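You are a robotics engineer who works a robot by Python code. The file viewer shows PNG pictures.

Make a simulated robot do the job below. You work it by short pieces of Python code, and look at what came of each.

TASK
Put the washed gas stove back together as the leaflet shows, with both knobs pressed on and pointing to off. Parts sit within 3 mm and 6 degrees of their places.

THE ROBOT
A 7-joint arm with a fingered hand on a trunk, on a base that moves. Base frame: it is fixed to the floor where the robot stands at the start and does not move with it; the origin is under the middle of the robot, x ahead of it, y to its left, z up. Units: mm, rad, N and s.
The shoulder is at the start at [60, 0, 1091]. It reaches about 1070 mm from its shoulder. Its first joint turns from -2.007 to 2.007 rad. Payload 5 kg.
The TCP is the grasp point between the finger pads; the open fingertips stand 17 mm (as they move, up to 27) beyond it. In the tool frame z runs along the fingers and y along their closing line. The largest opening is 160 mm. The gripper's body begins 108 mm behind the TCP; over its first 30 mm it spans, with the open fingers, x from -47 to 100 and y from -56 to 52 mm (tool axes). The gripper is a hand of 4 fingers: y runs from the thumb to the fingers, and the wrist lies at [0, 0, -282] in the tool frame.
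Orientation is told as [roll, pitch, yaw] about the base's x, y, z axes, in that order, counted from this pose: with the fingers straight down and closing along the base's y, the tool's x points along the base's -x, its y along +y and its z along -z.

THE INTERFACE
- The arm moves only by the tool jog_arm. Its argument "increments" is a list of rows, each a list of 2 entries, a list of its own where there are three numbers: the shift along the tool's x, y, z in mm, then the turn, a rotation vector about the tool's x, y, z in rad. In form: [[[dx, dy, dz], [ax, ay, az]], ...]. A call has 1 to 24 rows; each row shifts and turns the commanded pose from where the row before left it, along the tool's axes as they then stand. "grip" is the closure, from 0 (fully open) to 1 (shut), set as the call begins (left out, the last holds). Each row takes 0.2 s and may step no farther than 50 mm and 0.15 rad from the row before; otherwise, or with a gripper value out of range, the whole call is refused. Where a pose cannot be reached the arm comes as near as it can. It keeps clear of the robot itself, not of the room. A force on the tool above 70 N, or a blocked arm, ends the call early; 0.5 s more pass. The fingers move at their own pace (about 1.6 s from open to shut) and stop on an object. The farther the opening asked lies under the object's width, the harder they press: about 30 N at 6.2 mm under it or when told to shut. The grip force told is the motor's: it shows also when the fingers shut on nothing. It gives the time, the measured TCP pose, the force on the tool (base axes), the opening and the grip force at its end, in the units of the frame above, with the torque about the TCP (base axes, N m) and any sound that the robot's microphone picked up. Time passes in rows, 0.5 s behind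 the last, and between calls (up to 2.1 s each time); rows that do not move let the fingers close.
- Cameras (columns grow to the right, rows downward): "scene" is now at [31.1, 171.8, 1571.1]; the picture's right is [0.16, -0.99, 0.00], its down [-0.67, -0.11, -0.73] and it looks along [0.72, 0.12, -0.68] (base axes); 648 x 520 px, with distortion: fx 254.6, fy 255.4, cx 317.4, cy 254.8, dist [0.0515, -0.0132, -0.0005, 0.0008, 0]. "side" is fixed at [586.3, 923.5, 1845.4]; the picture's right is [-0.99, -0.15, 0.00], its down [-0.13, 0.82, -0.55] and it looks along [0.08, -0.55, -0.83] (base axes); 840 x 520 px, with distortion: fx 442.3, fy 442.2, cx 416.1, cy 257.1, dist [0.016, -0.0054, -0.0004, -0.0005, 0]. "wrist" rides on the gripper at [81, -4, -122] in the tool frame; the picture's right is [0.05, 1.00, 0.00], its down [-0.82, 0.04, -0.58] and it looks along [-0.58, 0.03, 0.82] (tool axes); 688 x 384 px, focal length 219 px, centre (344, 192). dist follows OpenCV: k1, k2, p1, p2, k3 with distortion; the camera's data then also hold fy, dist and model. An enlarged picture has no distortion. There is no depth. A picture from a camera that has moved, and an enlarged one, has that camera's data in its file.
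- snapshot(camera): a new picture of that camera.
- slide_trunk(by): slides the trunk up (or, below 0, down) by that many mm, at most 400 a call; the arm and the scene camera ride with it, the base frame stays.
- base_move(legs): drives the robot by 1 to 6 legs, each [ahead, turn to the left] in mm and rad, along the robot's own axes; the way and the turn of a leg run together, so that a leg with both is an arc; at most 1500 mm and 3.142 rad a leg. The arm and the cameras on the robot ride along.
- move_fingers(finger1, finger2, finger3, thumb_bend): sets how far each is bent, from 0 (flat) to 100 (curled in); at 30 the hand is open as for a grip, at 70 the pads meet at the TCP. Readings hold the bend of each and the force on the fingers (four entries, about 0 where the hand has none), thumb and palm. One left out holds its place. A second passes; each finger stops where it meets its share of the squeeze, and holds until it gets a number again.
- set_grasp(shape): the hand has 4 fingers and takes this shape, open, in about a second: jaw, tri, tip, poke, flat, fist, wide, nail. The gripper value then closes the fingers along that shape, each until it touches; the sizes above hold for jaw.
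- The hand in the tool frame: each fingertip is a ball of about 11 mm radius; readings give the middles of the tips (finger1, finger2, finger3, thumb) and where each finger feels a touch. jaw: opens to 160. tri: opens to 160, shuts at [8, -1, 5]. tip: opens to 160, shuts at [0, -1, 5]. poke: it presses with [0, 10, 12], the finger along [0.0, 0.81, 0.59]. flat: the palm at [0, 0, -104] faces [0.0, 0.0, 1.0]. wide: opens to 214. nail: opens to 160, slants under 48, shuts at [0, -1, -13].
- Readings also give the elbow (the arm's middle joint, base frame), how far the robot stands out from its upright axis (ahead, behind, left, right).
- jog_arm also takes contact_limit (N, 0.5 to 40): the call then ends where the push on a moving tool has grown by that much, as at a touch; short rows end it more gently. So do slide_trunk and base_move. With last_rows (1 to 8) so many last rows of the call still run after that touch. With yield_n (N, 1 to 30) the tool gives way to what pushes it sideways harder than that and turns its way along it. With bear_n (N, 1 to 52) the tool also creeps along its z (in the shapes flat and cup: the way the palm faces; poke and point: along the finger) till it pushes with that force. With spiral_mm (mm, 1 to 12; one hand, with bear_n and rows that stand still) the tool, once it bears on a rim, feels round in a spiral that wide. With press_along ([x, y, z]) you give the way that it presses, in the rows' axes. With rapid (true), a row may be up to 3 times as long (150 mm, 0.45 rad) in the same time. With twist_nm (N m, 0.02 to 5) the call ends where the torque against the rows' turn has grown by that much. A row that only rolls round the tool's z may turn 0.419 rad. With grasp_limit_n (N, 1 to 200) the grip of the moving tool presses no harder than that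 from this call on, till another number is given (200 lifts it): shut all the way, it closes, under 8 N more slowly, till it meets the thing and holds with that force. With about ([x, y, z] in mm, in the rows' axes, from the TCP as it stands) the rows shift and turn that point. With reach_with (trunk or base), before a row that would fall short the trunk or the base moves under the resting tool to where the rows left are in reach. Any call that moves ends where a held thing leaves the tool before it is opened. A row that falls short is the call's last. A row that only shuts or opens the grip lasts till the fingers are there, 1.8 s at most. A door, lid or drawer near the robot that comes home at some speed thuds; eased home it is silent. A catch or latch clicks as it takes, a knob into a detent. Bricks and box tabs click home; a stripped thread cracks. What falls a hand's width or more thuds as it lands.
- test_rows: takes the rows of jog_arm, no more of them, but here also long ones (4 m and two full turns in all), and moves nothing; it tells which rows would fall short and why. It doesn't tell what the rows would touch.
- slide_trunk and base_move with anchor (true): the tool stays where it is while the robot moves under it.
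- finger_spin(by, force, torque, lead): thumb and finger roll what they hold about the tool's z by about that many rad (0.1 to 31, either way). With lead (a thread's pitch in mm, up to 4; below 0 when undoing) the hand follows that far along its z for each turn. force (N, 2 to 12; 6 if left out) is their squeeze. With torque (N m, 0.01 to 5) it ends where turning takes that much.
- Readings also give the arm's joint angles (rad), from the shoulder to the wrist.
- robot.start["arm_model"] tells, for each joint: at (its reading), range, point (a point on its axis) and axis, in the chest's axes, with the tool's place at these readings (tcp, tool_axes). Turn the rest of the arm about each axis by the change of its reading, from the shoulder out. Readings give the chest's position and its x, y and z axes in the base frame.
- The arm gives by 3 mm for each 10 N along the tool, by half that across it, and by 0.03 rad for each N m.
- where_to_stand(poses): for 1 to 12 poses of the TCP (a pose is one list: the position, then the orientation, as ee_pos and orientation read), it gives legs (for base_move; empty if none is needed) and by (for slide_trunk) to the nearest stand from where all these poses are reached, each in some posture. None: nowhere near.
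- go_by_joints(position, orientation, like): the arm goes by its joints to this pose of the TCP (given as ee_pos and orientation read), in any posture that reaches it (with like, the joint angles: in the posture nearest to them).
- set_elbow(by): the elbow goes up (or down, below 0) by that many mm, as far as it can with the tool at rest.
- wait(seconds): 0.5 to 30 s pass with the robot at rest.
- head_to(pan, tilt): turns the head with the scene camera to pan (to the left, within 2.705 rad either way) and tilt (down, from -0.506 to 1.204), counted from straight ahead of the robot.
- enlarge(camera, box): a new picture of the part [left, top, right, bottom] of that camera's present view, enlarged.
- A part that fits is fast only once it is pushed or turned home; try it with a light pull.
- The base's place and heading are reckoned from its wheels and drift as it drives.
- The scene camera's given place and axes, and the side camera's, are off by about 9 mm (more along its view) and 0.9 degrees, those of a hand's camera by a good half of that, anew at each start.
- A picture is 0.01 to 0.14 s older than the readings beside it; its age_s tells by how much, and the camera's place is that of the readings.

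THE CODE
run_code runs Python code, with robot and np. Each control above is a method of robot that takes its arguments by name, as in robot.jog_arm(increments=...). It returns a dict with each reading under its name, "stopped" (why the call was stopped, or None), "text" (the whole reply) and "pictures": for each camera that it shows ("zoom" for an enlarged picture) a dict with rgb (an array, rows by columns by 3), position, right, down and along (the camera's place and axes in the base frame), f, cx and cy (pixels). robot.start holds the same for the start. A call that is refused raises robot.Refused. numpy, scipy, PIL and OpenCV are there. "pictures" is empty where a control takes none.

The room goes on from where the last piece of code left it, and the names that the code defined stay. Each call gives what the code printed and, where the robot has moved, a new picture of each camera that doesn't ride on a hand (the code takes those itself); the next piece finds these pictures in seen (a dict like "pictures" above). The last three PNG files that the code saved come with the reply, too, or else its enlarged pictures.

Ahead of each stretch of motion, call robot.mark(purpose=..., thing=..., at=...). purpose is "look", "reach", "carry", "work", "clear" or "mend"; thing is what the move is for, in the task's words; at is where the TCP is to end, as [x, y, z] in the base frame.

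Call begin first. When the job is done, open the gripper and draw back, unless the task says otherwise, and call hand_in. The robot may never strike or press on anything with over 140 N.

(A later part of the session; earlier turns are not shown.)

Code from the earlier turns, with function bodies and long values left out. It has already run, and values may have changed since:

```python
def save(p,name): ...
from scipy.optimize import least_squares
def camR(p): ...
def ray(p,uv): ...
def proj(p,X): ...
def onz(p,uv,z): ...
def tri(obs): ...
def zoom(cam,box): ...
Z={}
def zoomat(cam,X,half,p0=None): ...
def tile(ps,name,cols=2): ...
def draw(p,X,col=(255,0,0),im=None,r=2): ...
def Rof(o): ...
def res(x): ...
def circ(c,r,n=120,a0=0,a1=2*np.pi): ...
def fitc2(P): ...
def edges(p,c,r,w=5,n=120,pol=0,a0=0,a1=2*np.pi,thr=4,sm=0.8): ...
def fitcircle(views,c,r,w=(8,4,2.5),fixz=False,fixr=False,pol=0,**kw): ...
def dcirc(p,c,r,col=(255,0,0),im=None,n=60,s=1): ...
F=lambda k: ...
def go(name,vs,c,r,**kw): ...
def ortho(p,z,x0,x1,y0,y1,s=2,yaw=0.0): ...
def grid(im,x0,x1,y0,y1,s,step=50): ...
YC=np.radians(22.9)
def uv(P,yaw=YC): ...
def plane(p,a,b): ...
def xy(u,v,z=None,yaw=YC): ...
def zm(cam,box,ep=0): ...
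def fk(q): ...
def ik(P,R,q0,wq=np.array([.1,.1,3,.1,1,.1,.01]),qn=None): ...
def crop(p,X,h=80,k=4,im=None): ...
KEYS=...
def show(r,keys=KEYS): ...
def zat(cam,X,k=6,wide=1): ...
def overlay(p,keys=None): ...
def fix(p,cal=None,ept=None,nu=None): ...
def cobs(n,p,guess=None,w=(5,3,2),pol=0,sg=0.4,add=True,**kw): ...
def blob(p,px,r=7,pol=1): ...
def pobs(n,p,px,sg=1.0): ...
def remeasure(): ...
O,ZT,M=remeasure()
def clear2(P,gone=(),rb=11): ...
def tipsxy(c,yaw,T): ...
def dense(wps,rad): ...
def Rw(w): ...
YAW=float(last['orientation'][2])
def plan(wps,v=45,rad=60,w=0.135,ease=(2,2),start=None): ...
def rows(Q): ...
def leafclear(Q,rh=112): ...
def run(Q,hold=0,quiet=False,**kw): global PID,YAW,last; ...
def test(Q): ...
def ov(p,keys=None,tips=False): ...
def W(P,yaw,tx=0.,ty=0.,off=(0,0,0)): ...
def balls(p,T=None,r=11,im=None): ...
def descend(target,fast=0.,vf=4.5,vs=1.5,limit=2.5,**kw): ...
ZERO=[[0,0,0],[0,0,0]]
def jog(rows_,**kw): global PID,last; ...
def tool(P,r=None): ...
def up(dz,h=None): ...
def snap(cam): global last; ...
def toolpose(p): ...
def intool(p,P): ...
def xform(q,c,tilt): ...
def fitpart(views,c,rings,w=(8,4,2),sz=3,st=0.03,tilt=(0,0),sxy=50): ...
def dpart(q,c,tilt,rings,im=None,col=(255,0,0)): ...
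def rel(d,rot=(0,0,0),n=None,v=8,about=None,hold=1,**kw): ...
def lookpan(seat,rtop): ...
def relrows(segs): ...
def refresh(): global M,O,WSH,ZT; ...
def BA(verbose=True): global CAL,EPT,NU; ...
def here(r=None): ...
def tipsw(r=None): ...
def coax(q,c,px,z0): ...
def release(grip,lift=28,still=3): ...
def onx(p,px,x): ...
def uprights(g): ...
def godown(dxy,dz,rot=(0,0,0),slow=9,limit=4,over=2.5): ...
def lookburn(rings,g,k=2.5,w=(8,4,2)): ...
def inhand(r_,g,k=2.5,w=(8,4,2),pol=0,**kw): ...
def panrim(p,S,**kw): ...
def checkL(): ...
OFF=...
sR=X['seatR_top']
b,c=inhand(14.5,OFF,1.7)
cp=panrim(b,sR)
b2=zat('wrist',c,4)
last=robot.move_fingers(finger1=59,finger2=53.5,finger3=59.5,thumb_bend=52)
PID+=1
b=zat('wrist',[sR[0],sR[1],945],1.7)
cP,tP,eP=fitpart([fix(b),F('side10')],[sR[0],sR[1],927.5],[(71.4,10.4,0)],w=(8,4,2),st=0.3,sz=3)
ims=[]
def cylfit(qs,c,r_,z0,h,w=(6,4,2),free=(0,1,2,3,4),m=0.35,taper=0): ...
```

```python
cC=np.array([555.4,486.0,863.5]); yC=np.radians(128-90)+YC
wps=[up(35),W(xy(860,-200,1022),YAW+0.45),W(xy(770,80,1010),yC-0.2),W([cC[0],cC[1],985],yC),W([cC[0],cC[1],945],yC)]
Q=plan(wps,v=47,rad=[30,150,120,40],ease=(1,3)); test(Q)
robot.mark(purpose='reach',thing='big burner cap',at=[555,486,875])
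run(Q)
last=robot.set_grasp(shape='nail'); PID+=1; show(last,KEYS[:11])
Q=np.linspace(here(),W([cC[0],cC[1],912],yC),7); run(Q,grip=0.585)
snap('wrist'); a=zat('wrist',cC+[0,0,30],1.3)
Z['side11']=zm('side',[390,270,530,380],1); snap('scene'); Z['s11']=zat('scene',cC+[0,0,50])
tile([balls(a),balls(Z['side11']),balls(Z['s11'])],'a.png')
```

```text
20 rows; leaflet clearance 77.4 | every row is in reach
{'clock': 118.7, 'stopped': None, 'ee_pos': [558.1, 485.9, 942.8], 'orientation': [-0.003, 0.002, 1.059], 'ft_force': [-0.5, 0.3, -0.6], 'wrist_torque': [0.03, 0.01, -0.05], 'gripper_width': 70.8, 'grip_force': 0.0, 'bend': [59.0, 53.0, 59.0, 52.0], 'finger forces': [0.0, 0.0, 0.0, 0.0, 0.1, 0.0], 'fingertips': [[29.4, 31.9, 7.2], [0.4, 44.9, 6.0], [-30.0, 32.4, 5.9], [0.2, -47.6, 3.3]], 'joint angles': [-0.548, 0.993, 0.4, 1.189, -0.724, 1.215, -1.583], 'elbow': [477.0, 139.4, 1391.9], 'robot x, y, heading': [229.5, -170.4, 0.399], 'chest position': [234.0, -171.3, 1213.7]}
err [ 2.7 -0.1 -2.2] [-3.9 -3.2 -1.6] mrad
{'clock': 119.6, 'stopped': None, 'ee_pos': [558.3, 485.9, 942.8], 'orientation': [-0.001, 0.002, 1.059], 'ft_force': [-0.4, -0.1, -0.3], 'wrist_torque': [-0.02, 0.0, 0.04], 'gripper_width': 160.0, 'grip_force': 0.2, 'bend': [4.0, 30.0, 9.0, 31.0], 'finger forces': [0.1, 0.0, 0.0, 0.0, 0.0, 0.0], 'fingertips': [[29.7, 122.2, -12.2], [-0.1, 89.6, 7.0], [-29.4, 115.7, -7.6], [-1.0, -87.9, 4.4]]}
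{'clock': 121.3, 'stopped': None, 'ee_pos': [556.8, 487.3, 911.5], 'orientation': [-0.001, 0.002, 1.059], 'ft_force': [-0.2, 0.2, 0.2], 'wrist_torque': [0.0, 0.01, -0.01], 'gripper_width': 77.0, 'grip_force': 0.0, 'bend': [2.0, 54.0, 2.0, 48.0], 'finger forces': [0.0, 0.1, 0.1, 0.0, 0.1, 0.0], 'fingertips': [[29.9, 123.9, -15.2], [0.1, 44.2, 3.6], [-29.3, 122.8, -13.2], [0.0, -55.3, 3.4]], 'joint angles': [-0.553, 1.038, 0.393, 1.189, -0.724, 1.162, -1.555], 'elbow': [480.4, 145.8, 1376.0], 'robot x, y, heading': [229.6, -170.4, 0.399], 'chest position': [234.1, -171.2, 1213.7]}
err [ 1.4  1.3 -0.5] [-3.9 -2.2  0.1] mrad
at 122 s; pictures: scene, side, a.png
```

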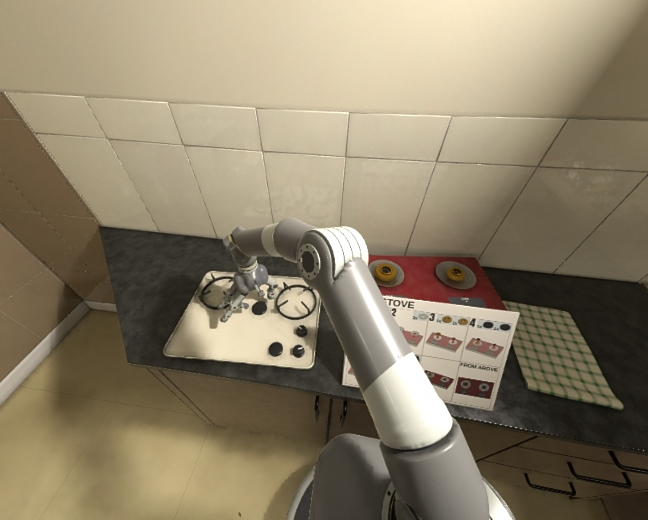

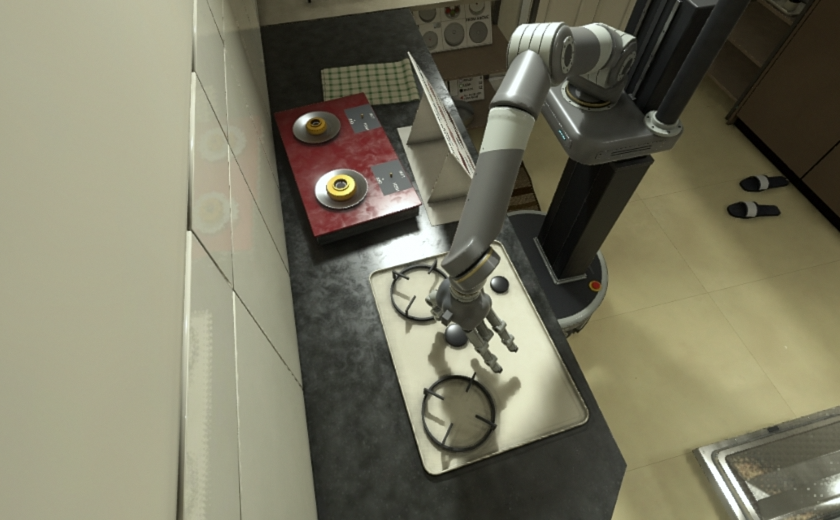

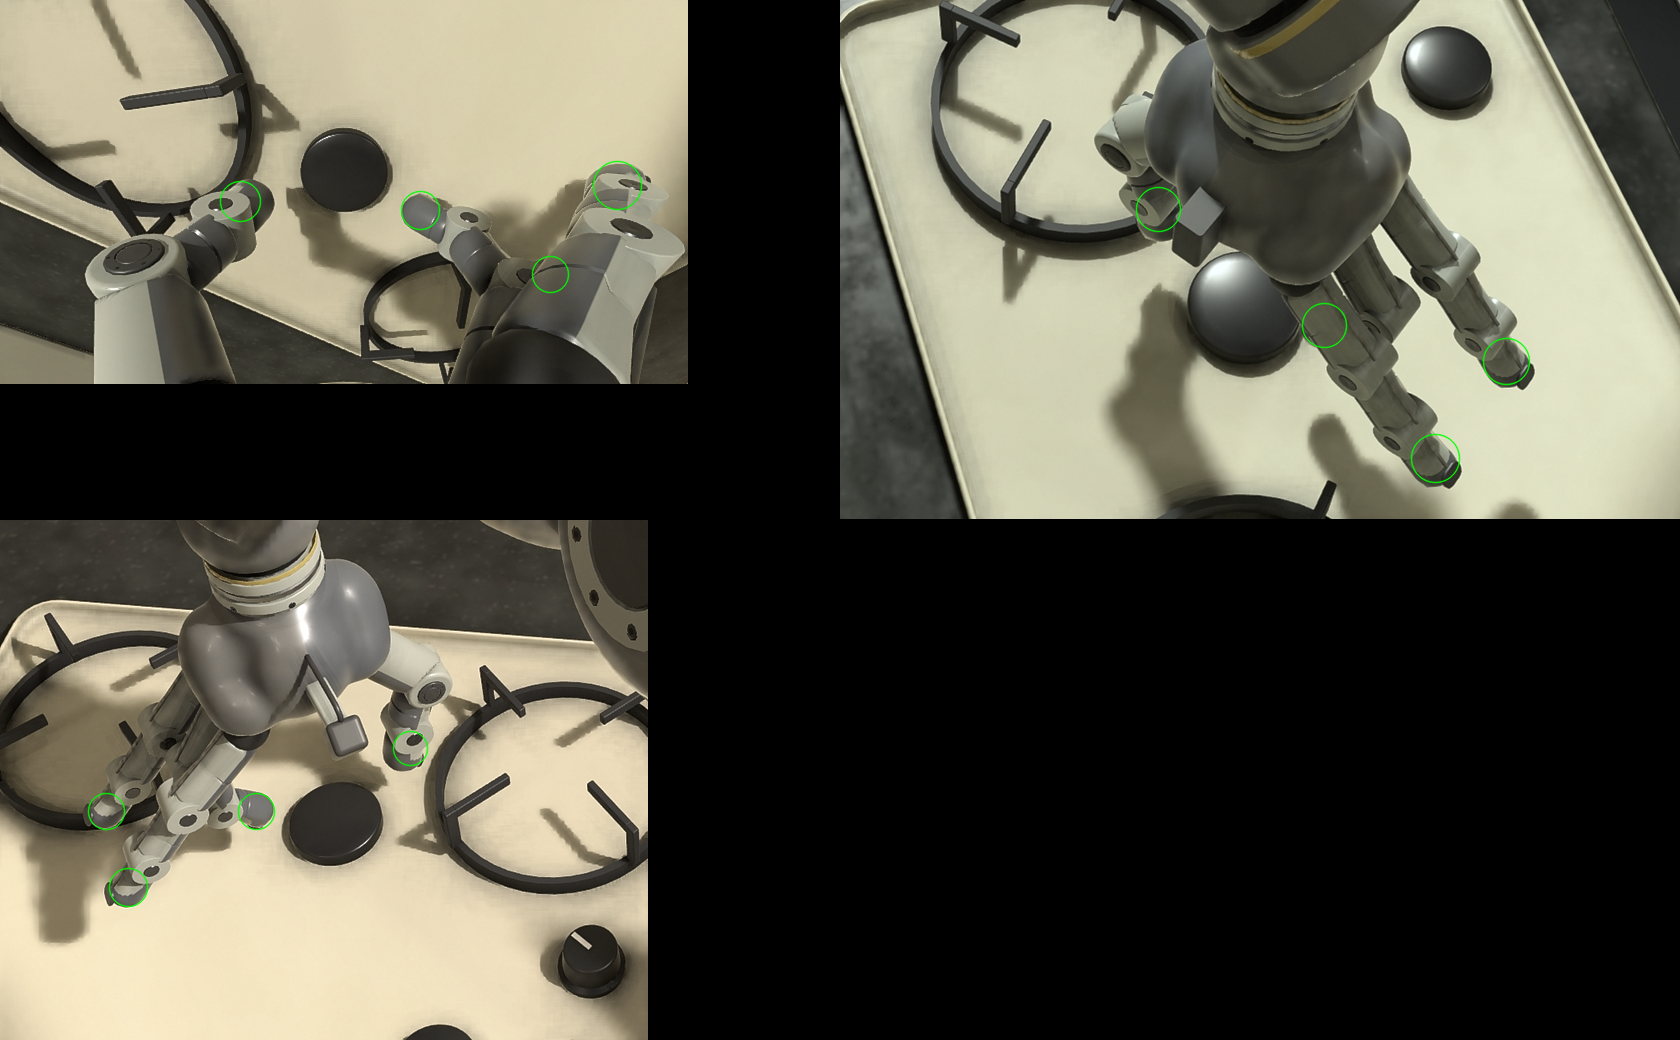

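```python
last=robot.wait(seconds=0.5); PID+=1; show(last,KEYS[:11])
snap('wrist'); T=tipsw()
a=zat('wrist',T[1]+[0,0,8],5); b=zat('wrist',T[3]+[0,0,8],5); c_=zat('wrist',cC+[0,0,20],2.5)
snap('scene'); Z['s11']=zat('scene',cC+[0,0,30])
def bright(im,g=0.6): return (255*np.clip(im/230.,0,1)**g).astype(np.uint8)
tile([bright(balls(b)),bright(balls(a)),bright(balls(c_))],'a.png'); tile([bright(crop(F('s11'),cC+[0,0,35],130,5)['rgb'])],'b.png',1)
x,e=cylfit([fix(c_)],cC,28.6,863.5,8.2,free=(0,1,3)); print(x,e,intool(c_,[x[0],x[1],871.7]))
```

```text
{'clock': 122.0, 'stopped': None, 'ee_pos': [556.8, 487.3, 911.8], 'orientation': [-0.001, 0.002, 1.059], 'ft_force': [-0.2, 0.4, -0.5], 'wrist_torque': [0.0, -0.01, 0.0], 'gripper_width': 66.8, 'grip_force': 0.0, 'bend': [1.0, 54.0, 3.0, 50.0], 'finger forces': [0.0, 0.0, 0.0, 0.1, 0.0, 0.1], 'fingertips': [[30.3, 124.0, -14.0], [0.5, 42.9, 2.1], [-29.9, 122.1, -13.3], [0.1, -46.7, 1.2]]}
[555.6  485.52 863.5   28.5    8.2 ] 0.08 [[ 1.4   0.69 40.37]]
at 122 s; pictures: scene, side, a.png, b.png
```

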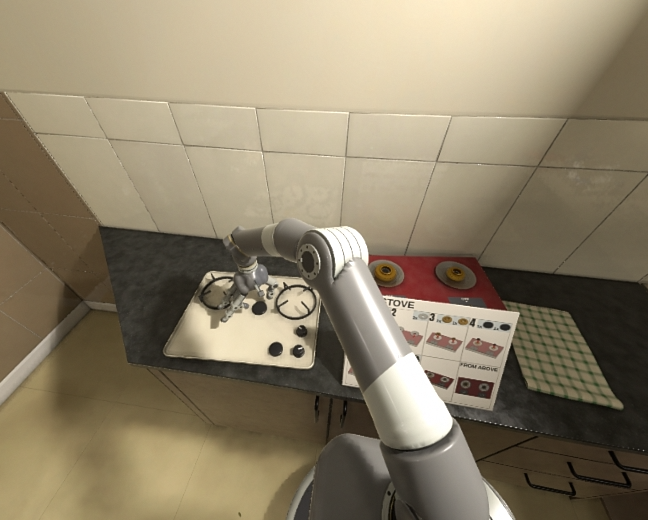

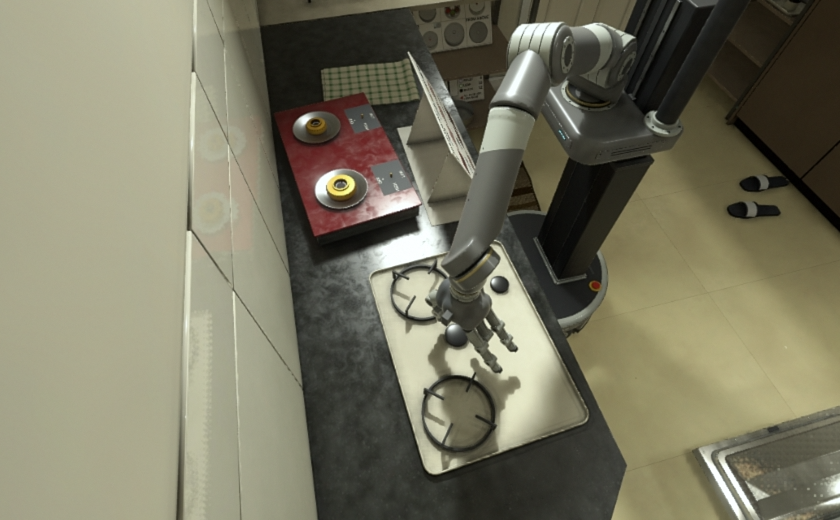

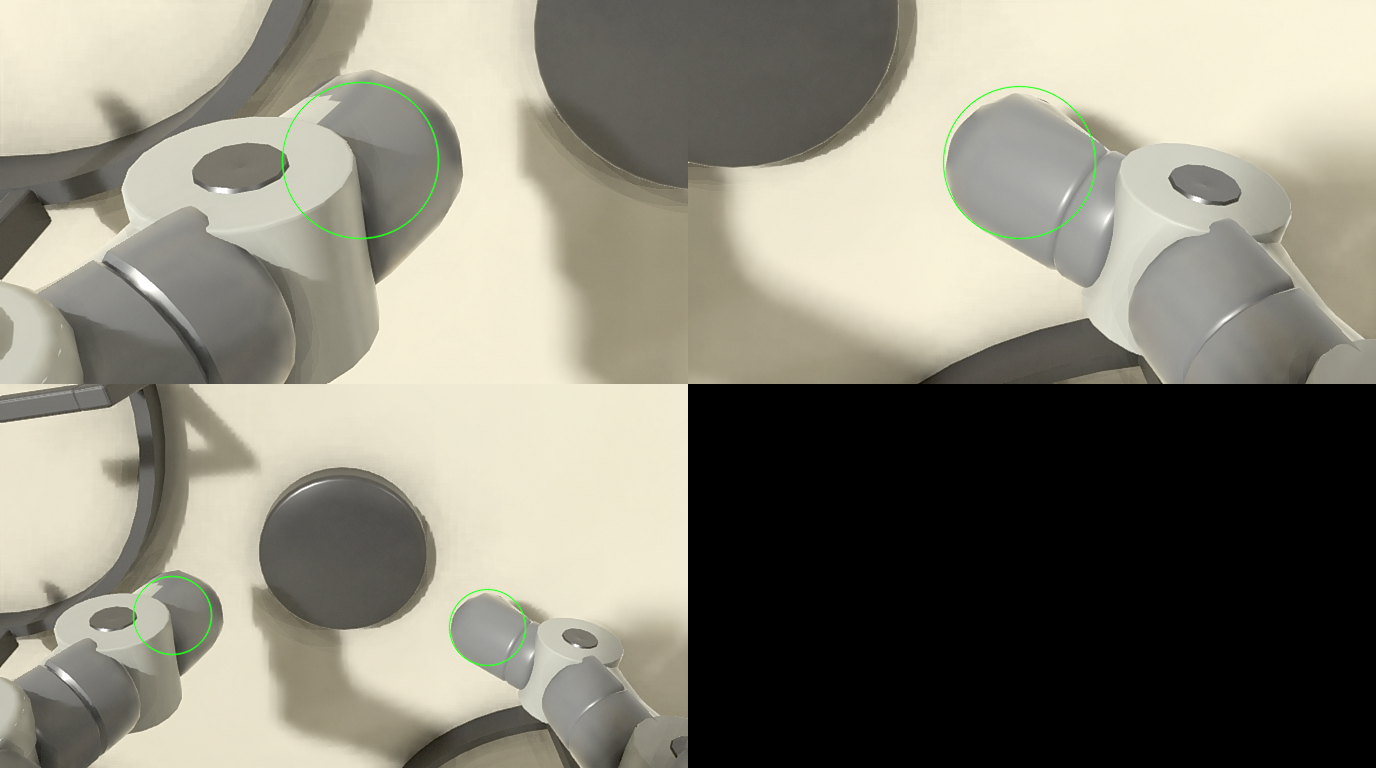

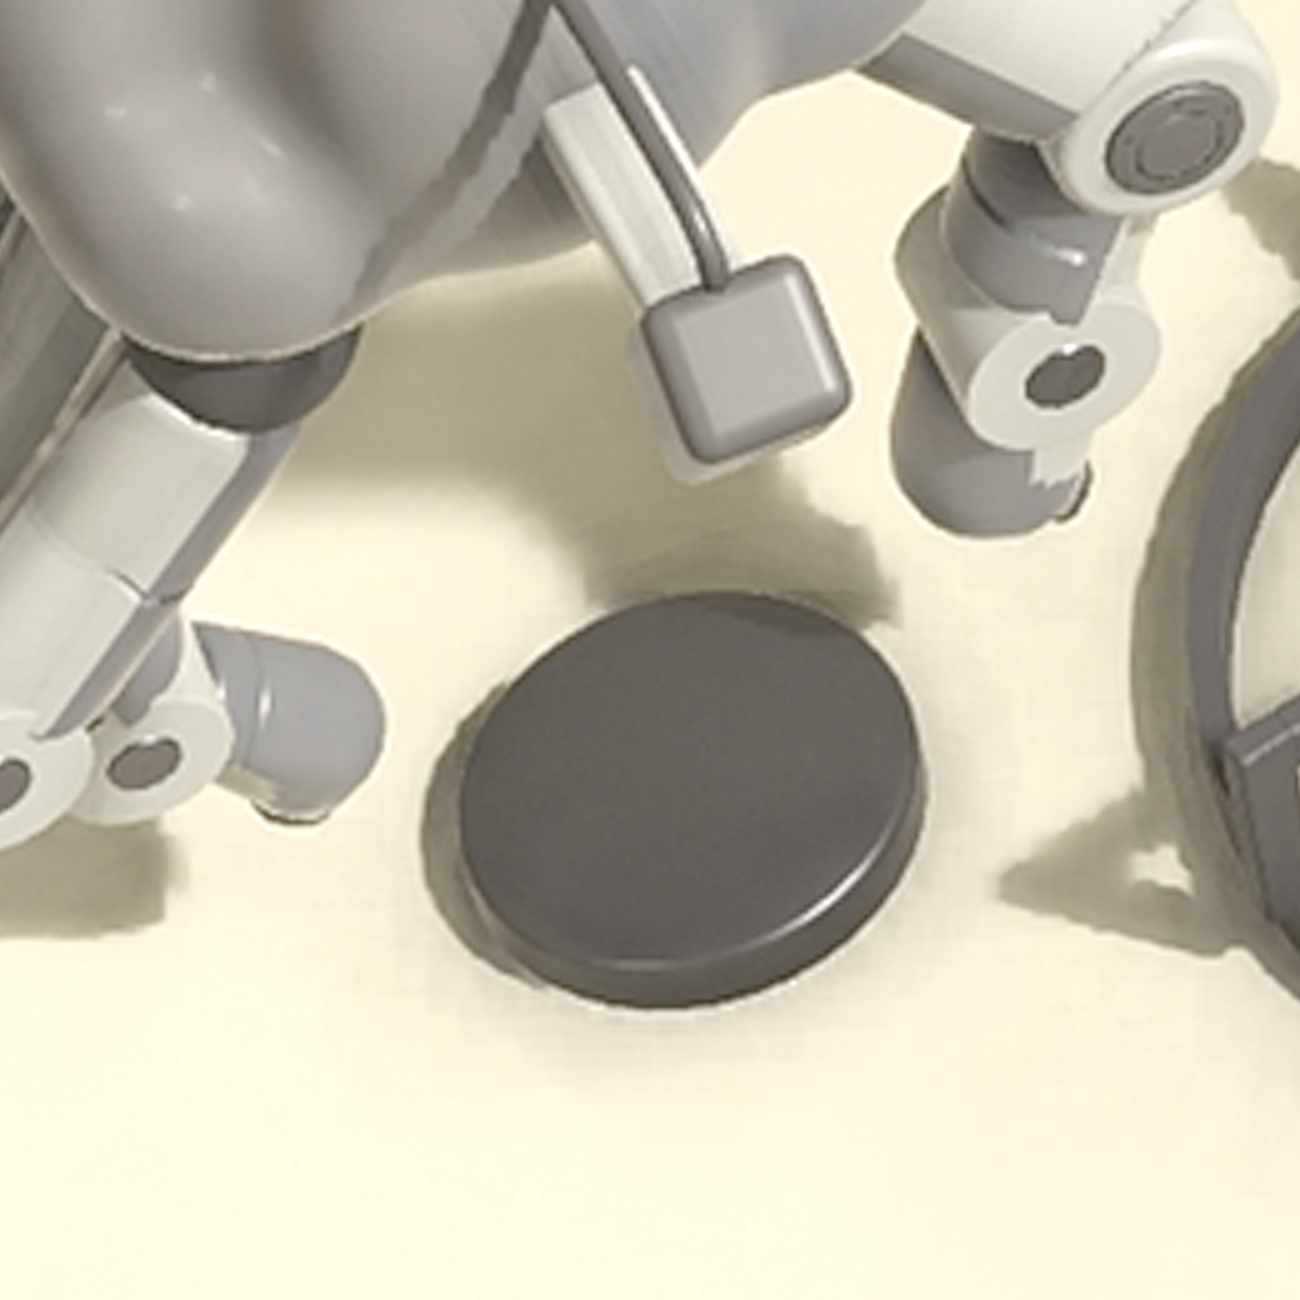

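```python
last=robot.set_grasp(shape='tip'); PID+=1
h=here(); tg=W([555.6,485.5,889],yC,-0.026,0,(0,-1,5))
Q=np.linspace(h,tg,8); run(Q,grip=0.6,hold=2)
snap('wrist'); c_=zat('wrist',cC+[0,0,10],2.5)
x,e=cylfit([fix(c_)],cC,28.6,863.5,8.2,free=(0,1,3)); print(x,e,intool(c_,[x[0],x[1],871.7]),here())
snap('scene'); Z['s11']=zat('scene',cC+[0,0,30])
tile([bright(balls(c_)),bright(crop(F('s11'),cC+[0,0,20],120,3)['rgb'])],'a.png')
```

```text
{'clock': 125.2, 'stopped': None, 'ee_pos': [553.0, 485.4, 894.8], 'orientation': [0.028, -0.002, 1.068], 'ft_force': [-0.6, 0.2, 0.5], 'wrist_torque': [0.04, 0.0, -0.02], 'gripper_width': 63.8, 'grip_force': 0.0, 'bend': [5.0, 56.0, 4.0, 52.0], 'finger forces': [0.0, 0.0, 0.0, 0.0, 0.1, 0.0], 'fingertips': [[30.1, 118.7, -10.1], [0.2, 38.8, 6.3], [-29.6, 119.7, -10.6], [-1.0, -48.1, 4.0]], 'joint angles': [-0.534, 1.058, 0.408, 1.208, -0.707, 1.112, -1.553], 'elbow': [486.2, 144.5, 1371.4], 'robot x, y, heading': [229.6, -170.4, 0.399], 'chest position': [234.1, -171.2, 1213.7]}
err [-1.84 -0.52  0.78] [5.1 2.6 0.9] mrad
[555.11 486.63 863.5   28.43   8.2 ] 0.08 [[-0.69 -1.23 22.57]] [554.2  486.29 894.29   1.07   0.01   0.02]
at 125 s; pictures: scene, side, a.png
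```

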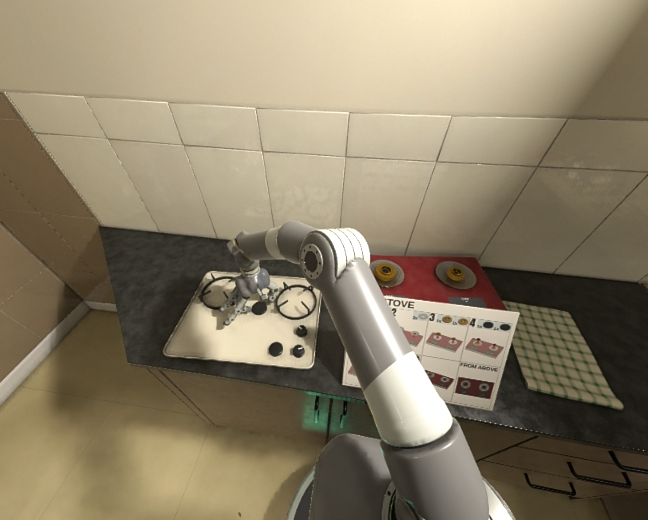

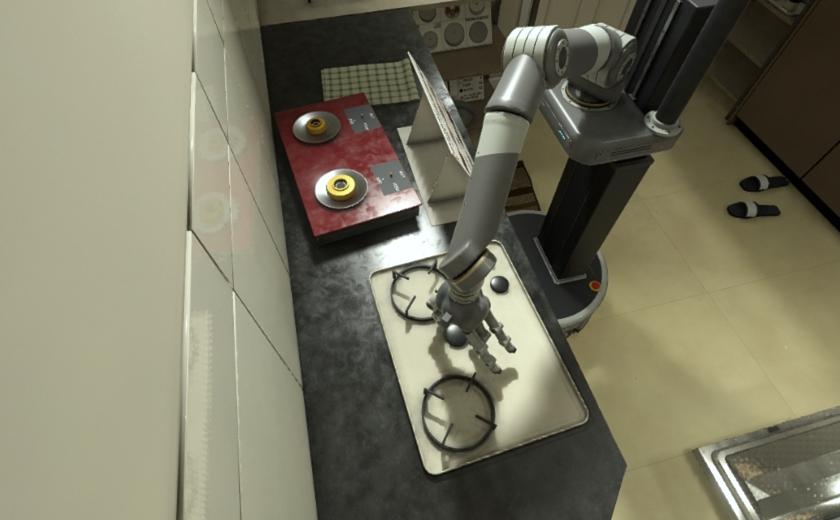

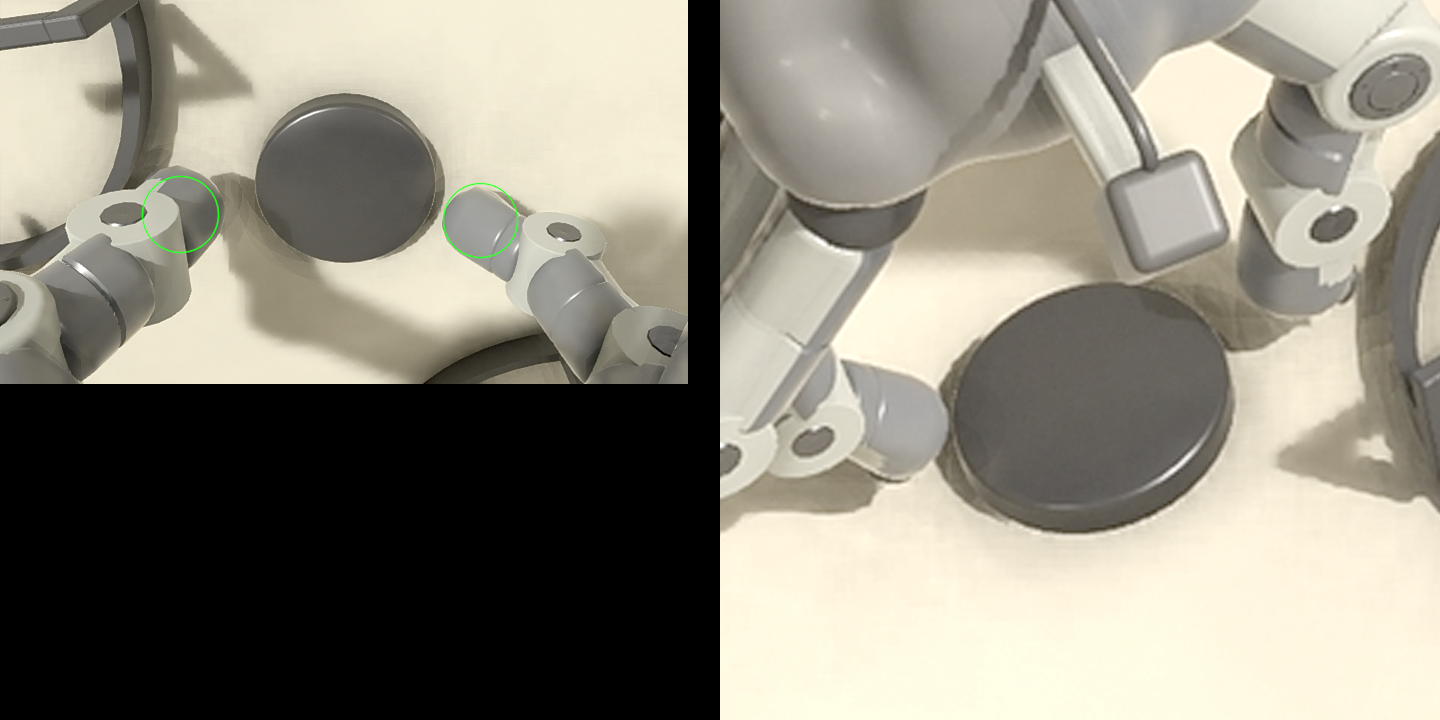

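```python
jog([[[-0.7,-0.3,2],[0,0,0]],[[0,0,3],[0,0,0]],[[0,0,3],[0,0,0]],[[0,0,2],[0,0,0]]]+[[[0,0,1.1],[0,0,0]]]*4,contact_limit=5.5)
snap('wrist'); c_=zat('wrist',cC+[0,0,10],2.5)
x,e=cylfit([fix(c_)],x,28.5,863.5,8.2,free=(0,1,3)); print(x,e,intool(c_,[x[0],x[1],871.7]),here())
snap('scene'); Z['s11']=zat('scene',cC+[0,0,30])
tile([bright(balls(c_)),bright(crop(F('s11'),cC+[0,0,10],120,3)['rgb'])],'a.png')
```

```text
{'clock': 127.5, 'stopped': "stopped in row 8: the force on the tool changed by as much as was asked; the commanded pose now lies on the row's line, as far along as the tool got", 'ee_pos': [554.4, 486.5, 883.5], 'orientation': [0.019, -0.005, 1.068], 'ft_force': [0.6, 0.1, 1.4], 'wrist_torque': [-0.03, -0.06, 0.0], 'gripper_width': 63.3, 'grip_force': 0.0, 'bend': [3.0, 54.0, 4.0, 54.0], 'finger forces': [0.0, 0.0, 0.0, 0.0, 1.3, 0.0], 'fingertips': [[30.7, 122.5, -12.3], [0.4, 41.5, 5.9], [-29.6, 119.7, -10.6], [-0.1, -45.0, 4.1]], 'touch': [None, None, None, [4.4, -49.2, 17.5]]}
[555.56 486.95 863.5   28.54   8.2 ] 0.08 [[ 0.21 -0.67 12.04]] [555.23 487.33 883.75   1.07   0.01   0.01]
at 127 s; pictures: scene, side, a.png
```

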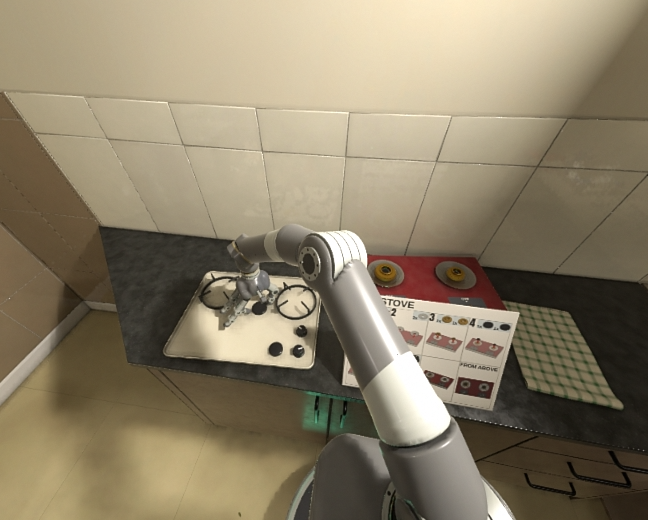

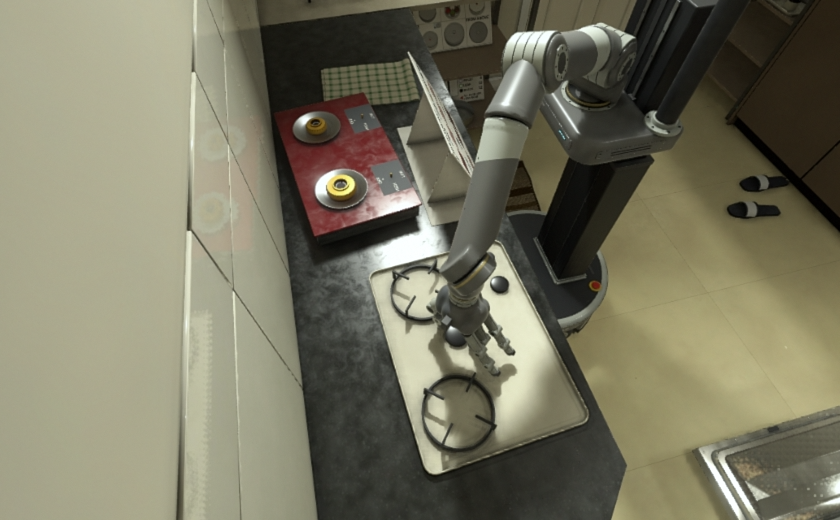

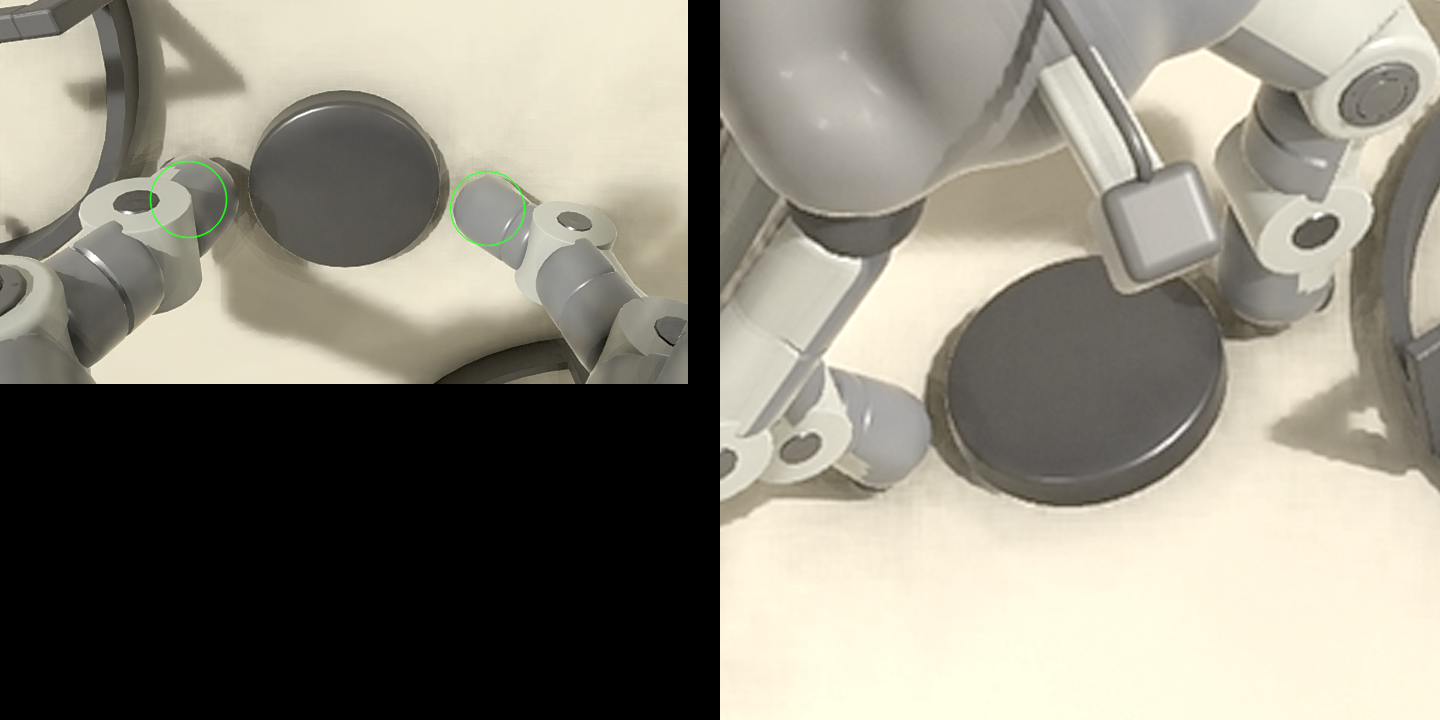

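```python
jog([[[0,0,1.2],[0.006,0,0]]]+[ZERO]*9,grip=1,grasp_limit_n=5)
snap('wrist'); c0=zat('wrist',cC+[0,0,10],2.5)
print(last['fingertips'][1],last['fingertips'][3])
tile([bright(balls(c0))],'a.png',1)
```

```text
{'clock': 129.9, 'stopped': None, 'ee_pos': [554.4, 486.1, 883.5], 'orientation': [0.019, -0.005, 1.068], 'ft_force': [1.0, -0.4, 3.0], 'wrist_torque': [-0.01, -0.06, 0.03], 'gripper_width': 51.0, 'grip_force': 5.3, 'bend': [19.0, 59.0, 18.0, 57.0], 'finger forces': [0.0, 3.6, 0.1, 0.0, 5.0, 0.0], 'fingertips': [[29.6, 104.8, 1.7], [0.2, 34.2, 5.9], [-29.4, 105.7, 0.7], [0.4, -39.5, 4.0]], 'touch': [None, [0.4, 27.9, 10.6], None, [1.4, -33.5, 11.1]]}
[0.2, 34.2, 5.9] [0.4, -39.5, 4.0]
at 130 s; pictures: scene, side, a.png
```

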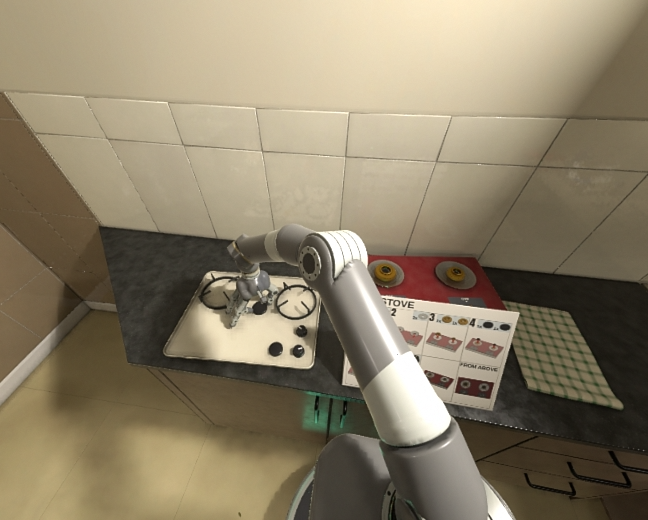

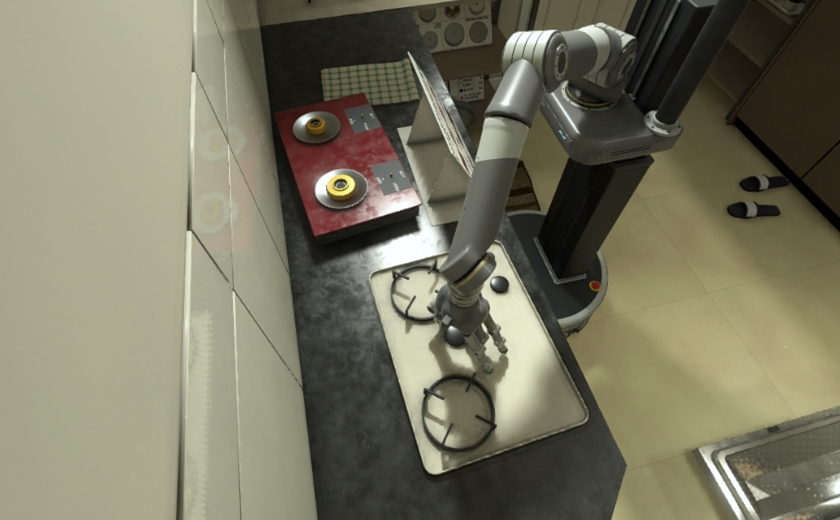

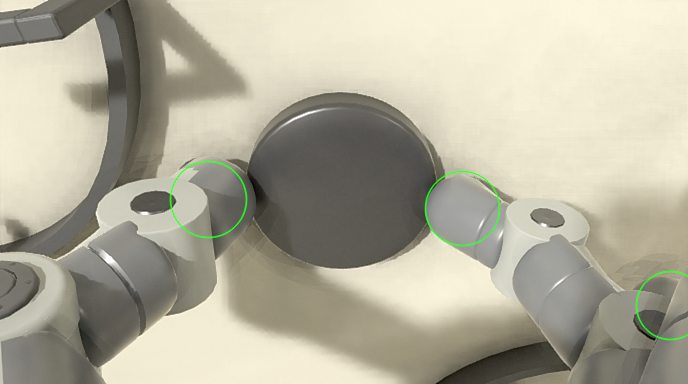

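```python
jog(relrows([([0,0,2.4],3),([0,0,6],3)])+[ZERO])
snap('wrist'); c1=zat('wrist',cC+[0,0,10],2.5)
o,Rt=toolpose(c1); g=o+Rt@np.array([0.2,-1.5,20.2])
x,e=cylfit([fix(c1)],g,28.55,g[2],8.2,free=(0,1,2)); print(x,e,intool(c1,[x[0],x[1],x[2]+8.2]),here())
tile([bright(balls(c1))],'a.png',1)
```

```text
{'clock': 131.6, 'stopped': None, 'ee_pos': [552.4, 485.9, 889.2], 'orientation': [0.021, -0.003, 1.068], 'ft_force': [-0.8, 0.8, 0.4], 'wrist_torque': [-0.02, 0.01, -0.03], 'gripper_width': 38.6, 'grip_force': 5.4, 'bend': [23.0, 63.0, 22.0, 59.0], 'finger forces': [0.0, 0.7, 0.0, 0.0, 0.2, 0.1], 'fingertips': [[29.9, 99.4, 2.6], [-0.5, 24.1, 5.0], [-29.7, 100.1, 2.1], [-0.8, -31.6, 3.2]], 'touch': [None, [-1.8, 23.9, 17.2], None, None]}
[557.28 485.54 862.95  28.55   8.2 ] 0.07 [[-1.21 -4.54 18.58]] [553.01 486.43 889.81   1.07   0.01   0.02]
at 132 s; pictures: scene, side, a.png
```

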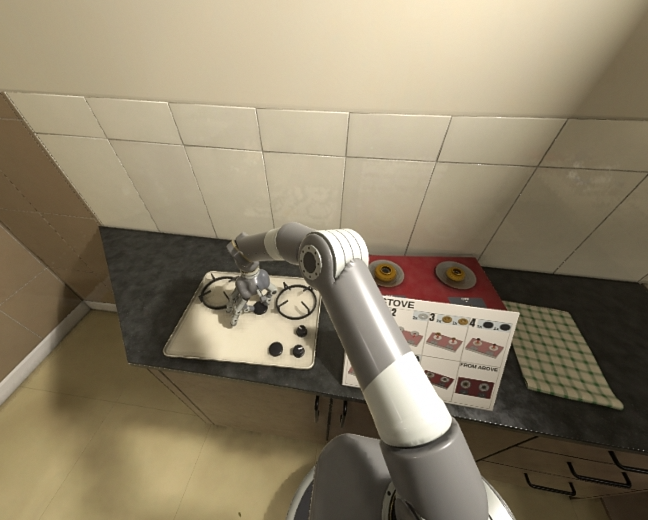

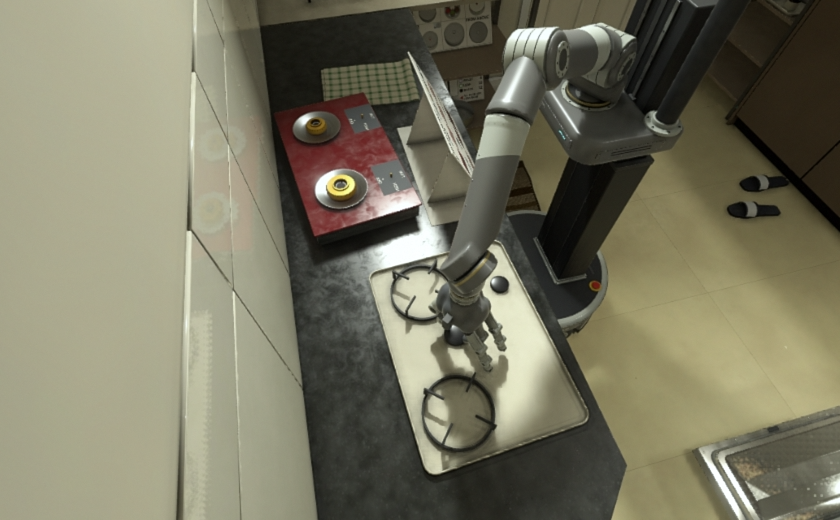

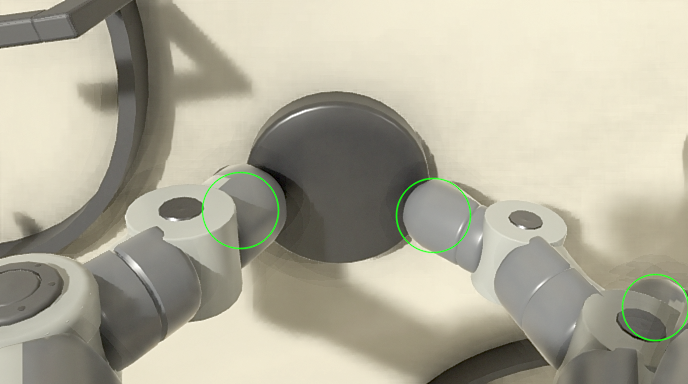

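```python
robot.mark(purpose='mend',thing='big burner cap',at=[557,486,868])
jog(relrows([([1.5,-0.5,12],2)]))
last=robot.set_grasp(shape='nail'); PID+=1
h=here(last); tg=W([557,485.6,893],yC,-0.005,0,(0,0,0))
Q=np.linspace(h,tg,8); run(Q,grip=0.69,hold=4)
snap('wrist'); c_=zat('wrist',cC+[0,0,22],2.5)
x,e=cylfit([fix(c_)],[557,485.6],28.6,863.5,8.2,free=(0,1,3)); print(x,e,intool(c_,[x[0],x[1],871.7]),here())
snap('scene'); Z['s11']=zat('scene',cC+[0,0,30]); T=tipsw()
Z['side11']=zm('side',[400,290,540,377],1)
tile([bright(balls(c_)),bright(crop(F('s11'),cC+[0,0,30],110,4)['rgb']),bright(Z['side11']['rgb'])],'a.png')
```

```text
{'clock': 132.4, 'stopped': 'stopped in row 2: the held thing left the tool; the commanded pose is now the measured one', 'ee_pos': [554.8, 484.9, 896.3], 'orientation': [0.021, -0.003, 1.068], 'ft_force': [-0.3, 0.6, 0.5], 'wrist_torque': [0.0, 0.02, 0.0], 'gripper_width': 25.2, 'grip_force': 0.1, 'bend': [2.0, 65.0, 4.0, 63.0], 'finger forces': [0.0, 0.0, 0.1, 0.0, 0.0, 0.0], 'fingertips': [[30.1, 123.3, -12.9], [0.0, 20.9, 5.6], [-30.3, 123.0, -13.5], [-0.2, -26.7, 3.4]]}
{'clock': 136.3, 'stopped': None, 'ee_pos': [559.6, 482.7, 892.8], 'orientation': [0.006, 0.003, 1.058], 'ft_force': [-0.5, -0.4, -0.1], 'wrist_torque': [-0.02, 0.02, 0.0], 'gripper_width': 48.1, 'grip_force': 0.2, 'bend': [2.0, 63.0, 3.0, 46.0], 'finger forces': [0.0, 0.0, 0.1, 0.1, 0.1, 0.0], 'fingertips': [[29.3, 124.0, -14.8], [-0.9, 32.1, -10.9], [-29.9, 123.1, -12.4], [-0.3, -37.4, -8.7]], 'joint angles': [-0.543, 1.061, 0.391, 1.196, -0.717, 1.127, -1.55], 'elbow': [483.4, 147.0, 1371.1], 'robot x, y, heading': [229.6, -170.4, 0.399], 'chest position': [233.2, -170.8, 1214.0]}
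err [ 2.6 -2.9 -0.2] [-4.9 -2.1  2.3] mrad
[559.25 480.42 863.5   27.62   8.2 ] 0.27 [[ 2.2   0.28 21.38]] [560.71 482.23 893.07   1.06  -0.     0.01]
at 136 s; pictures: scene, side, a.png
```

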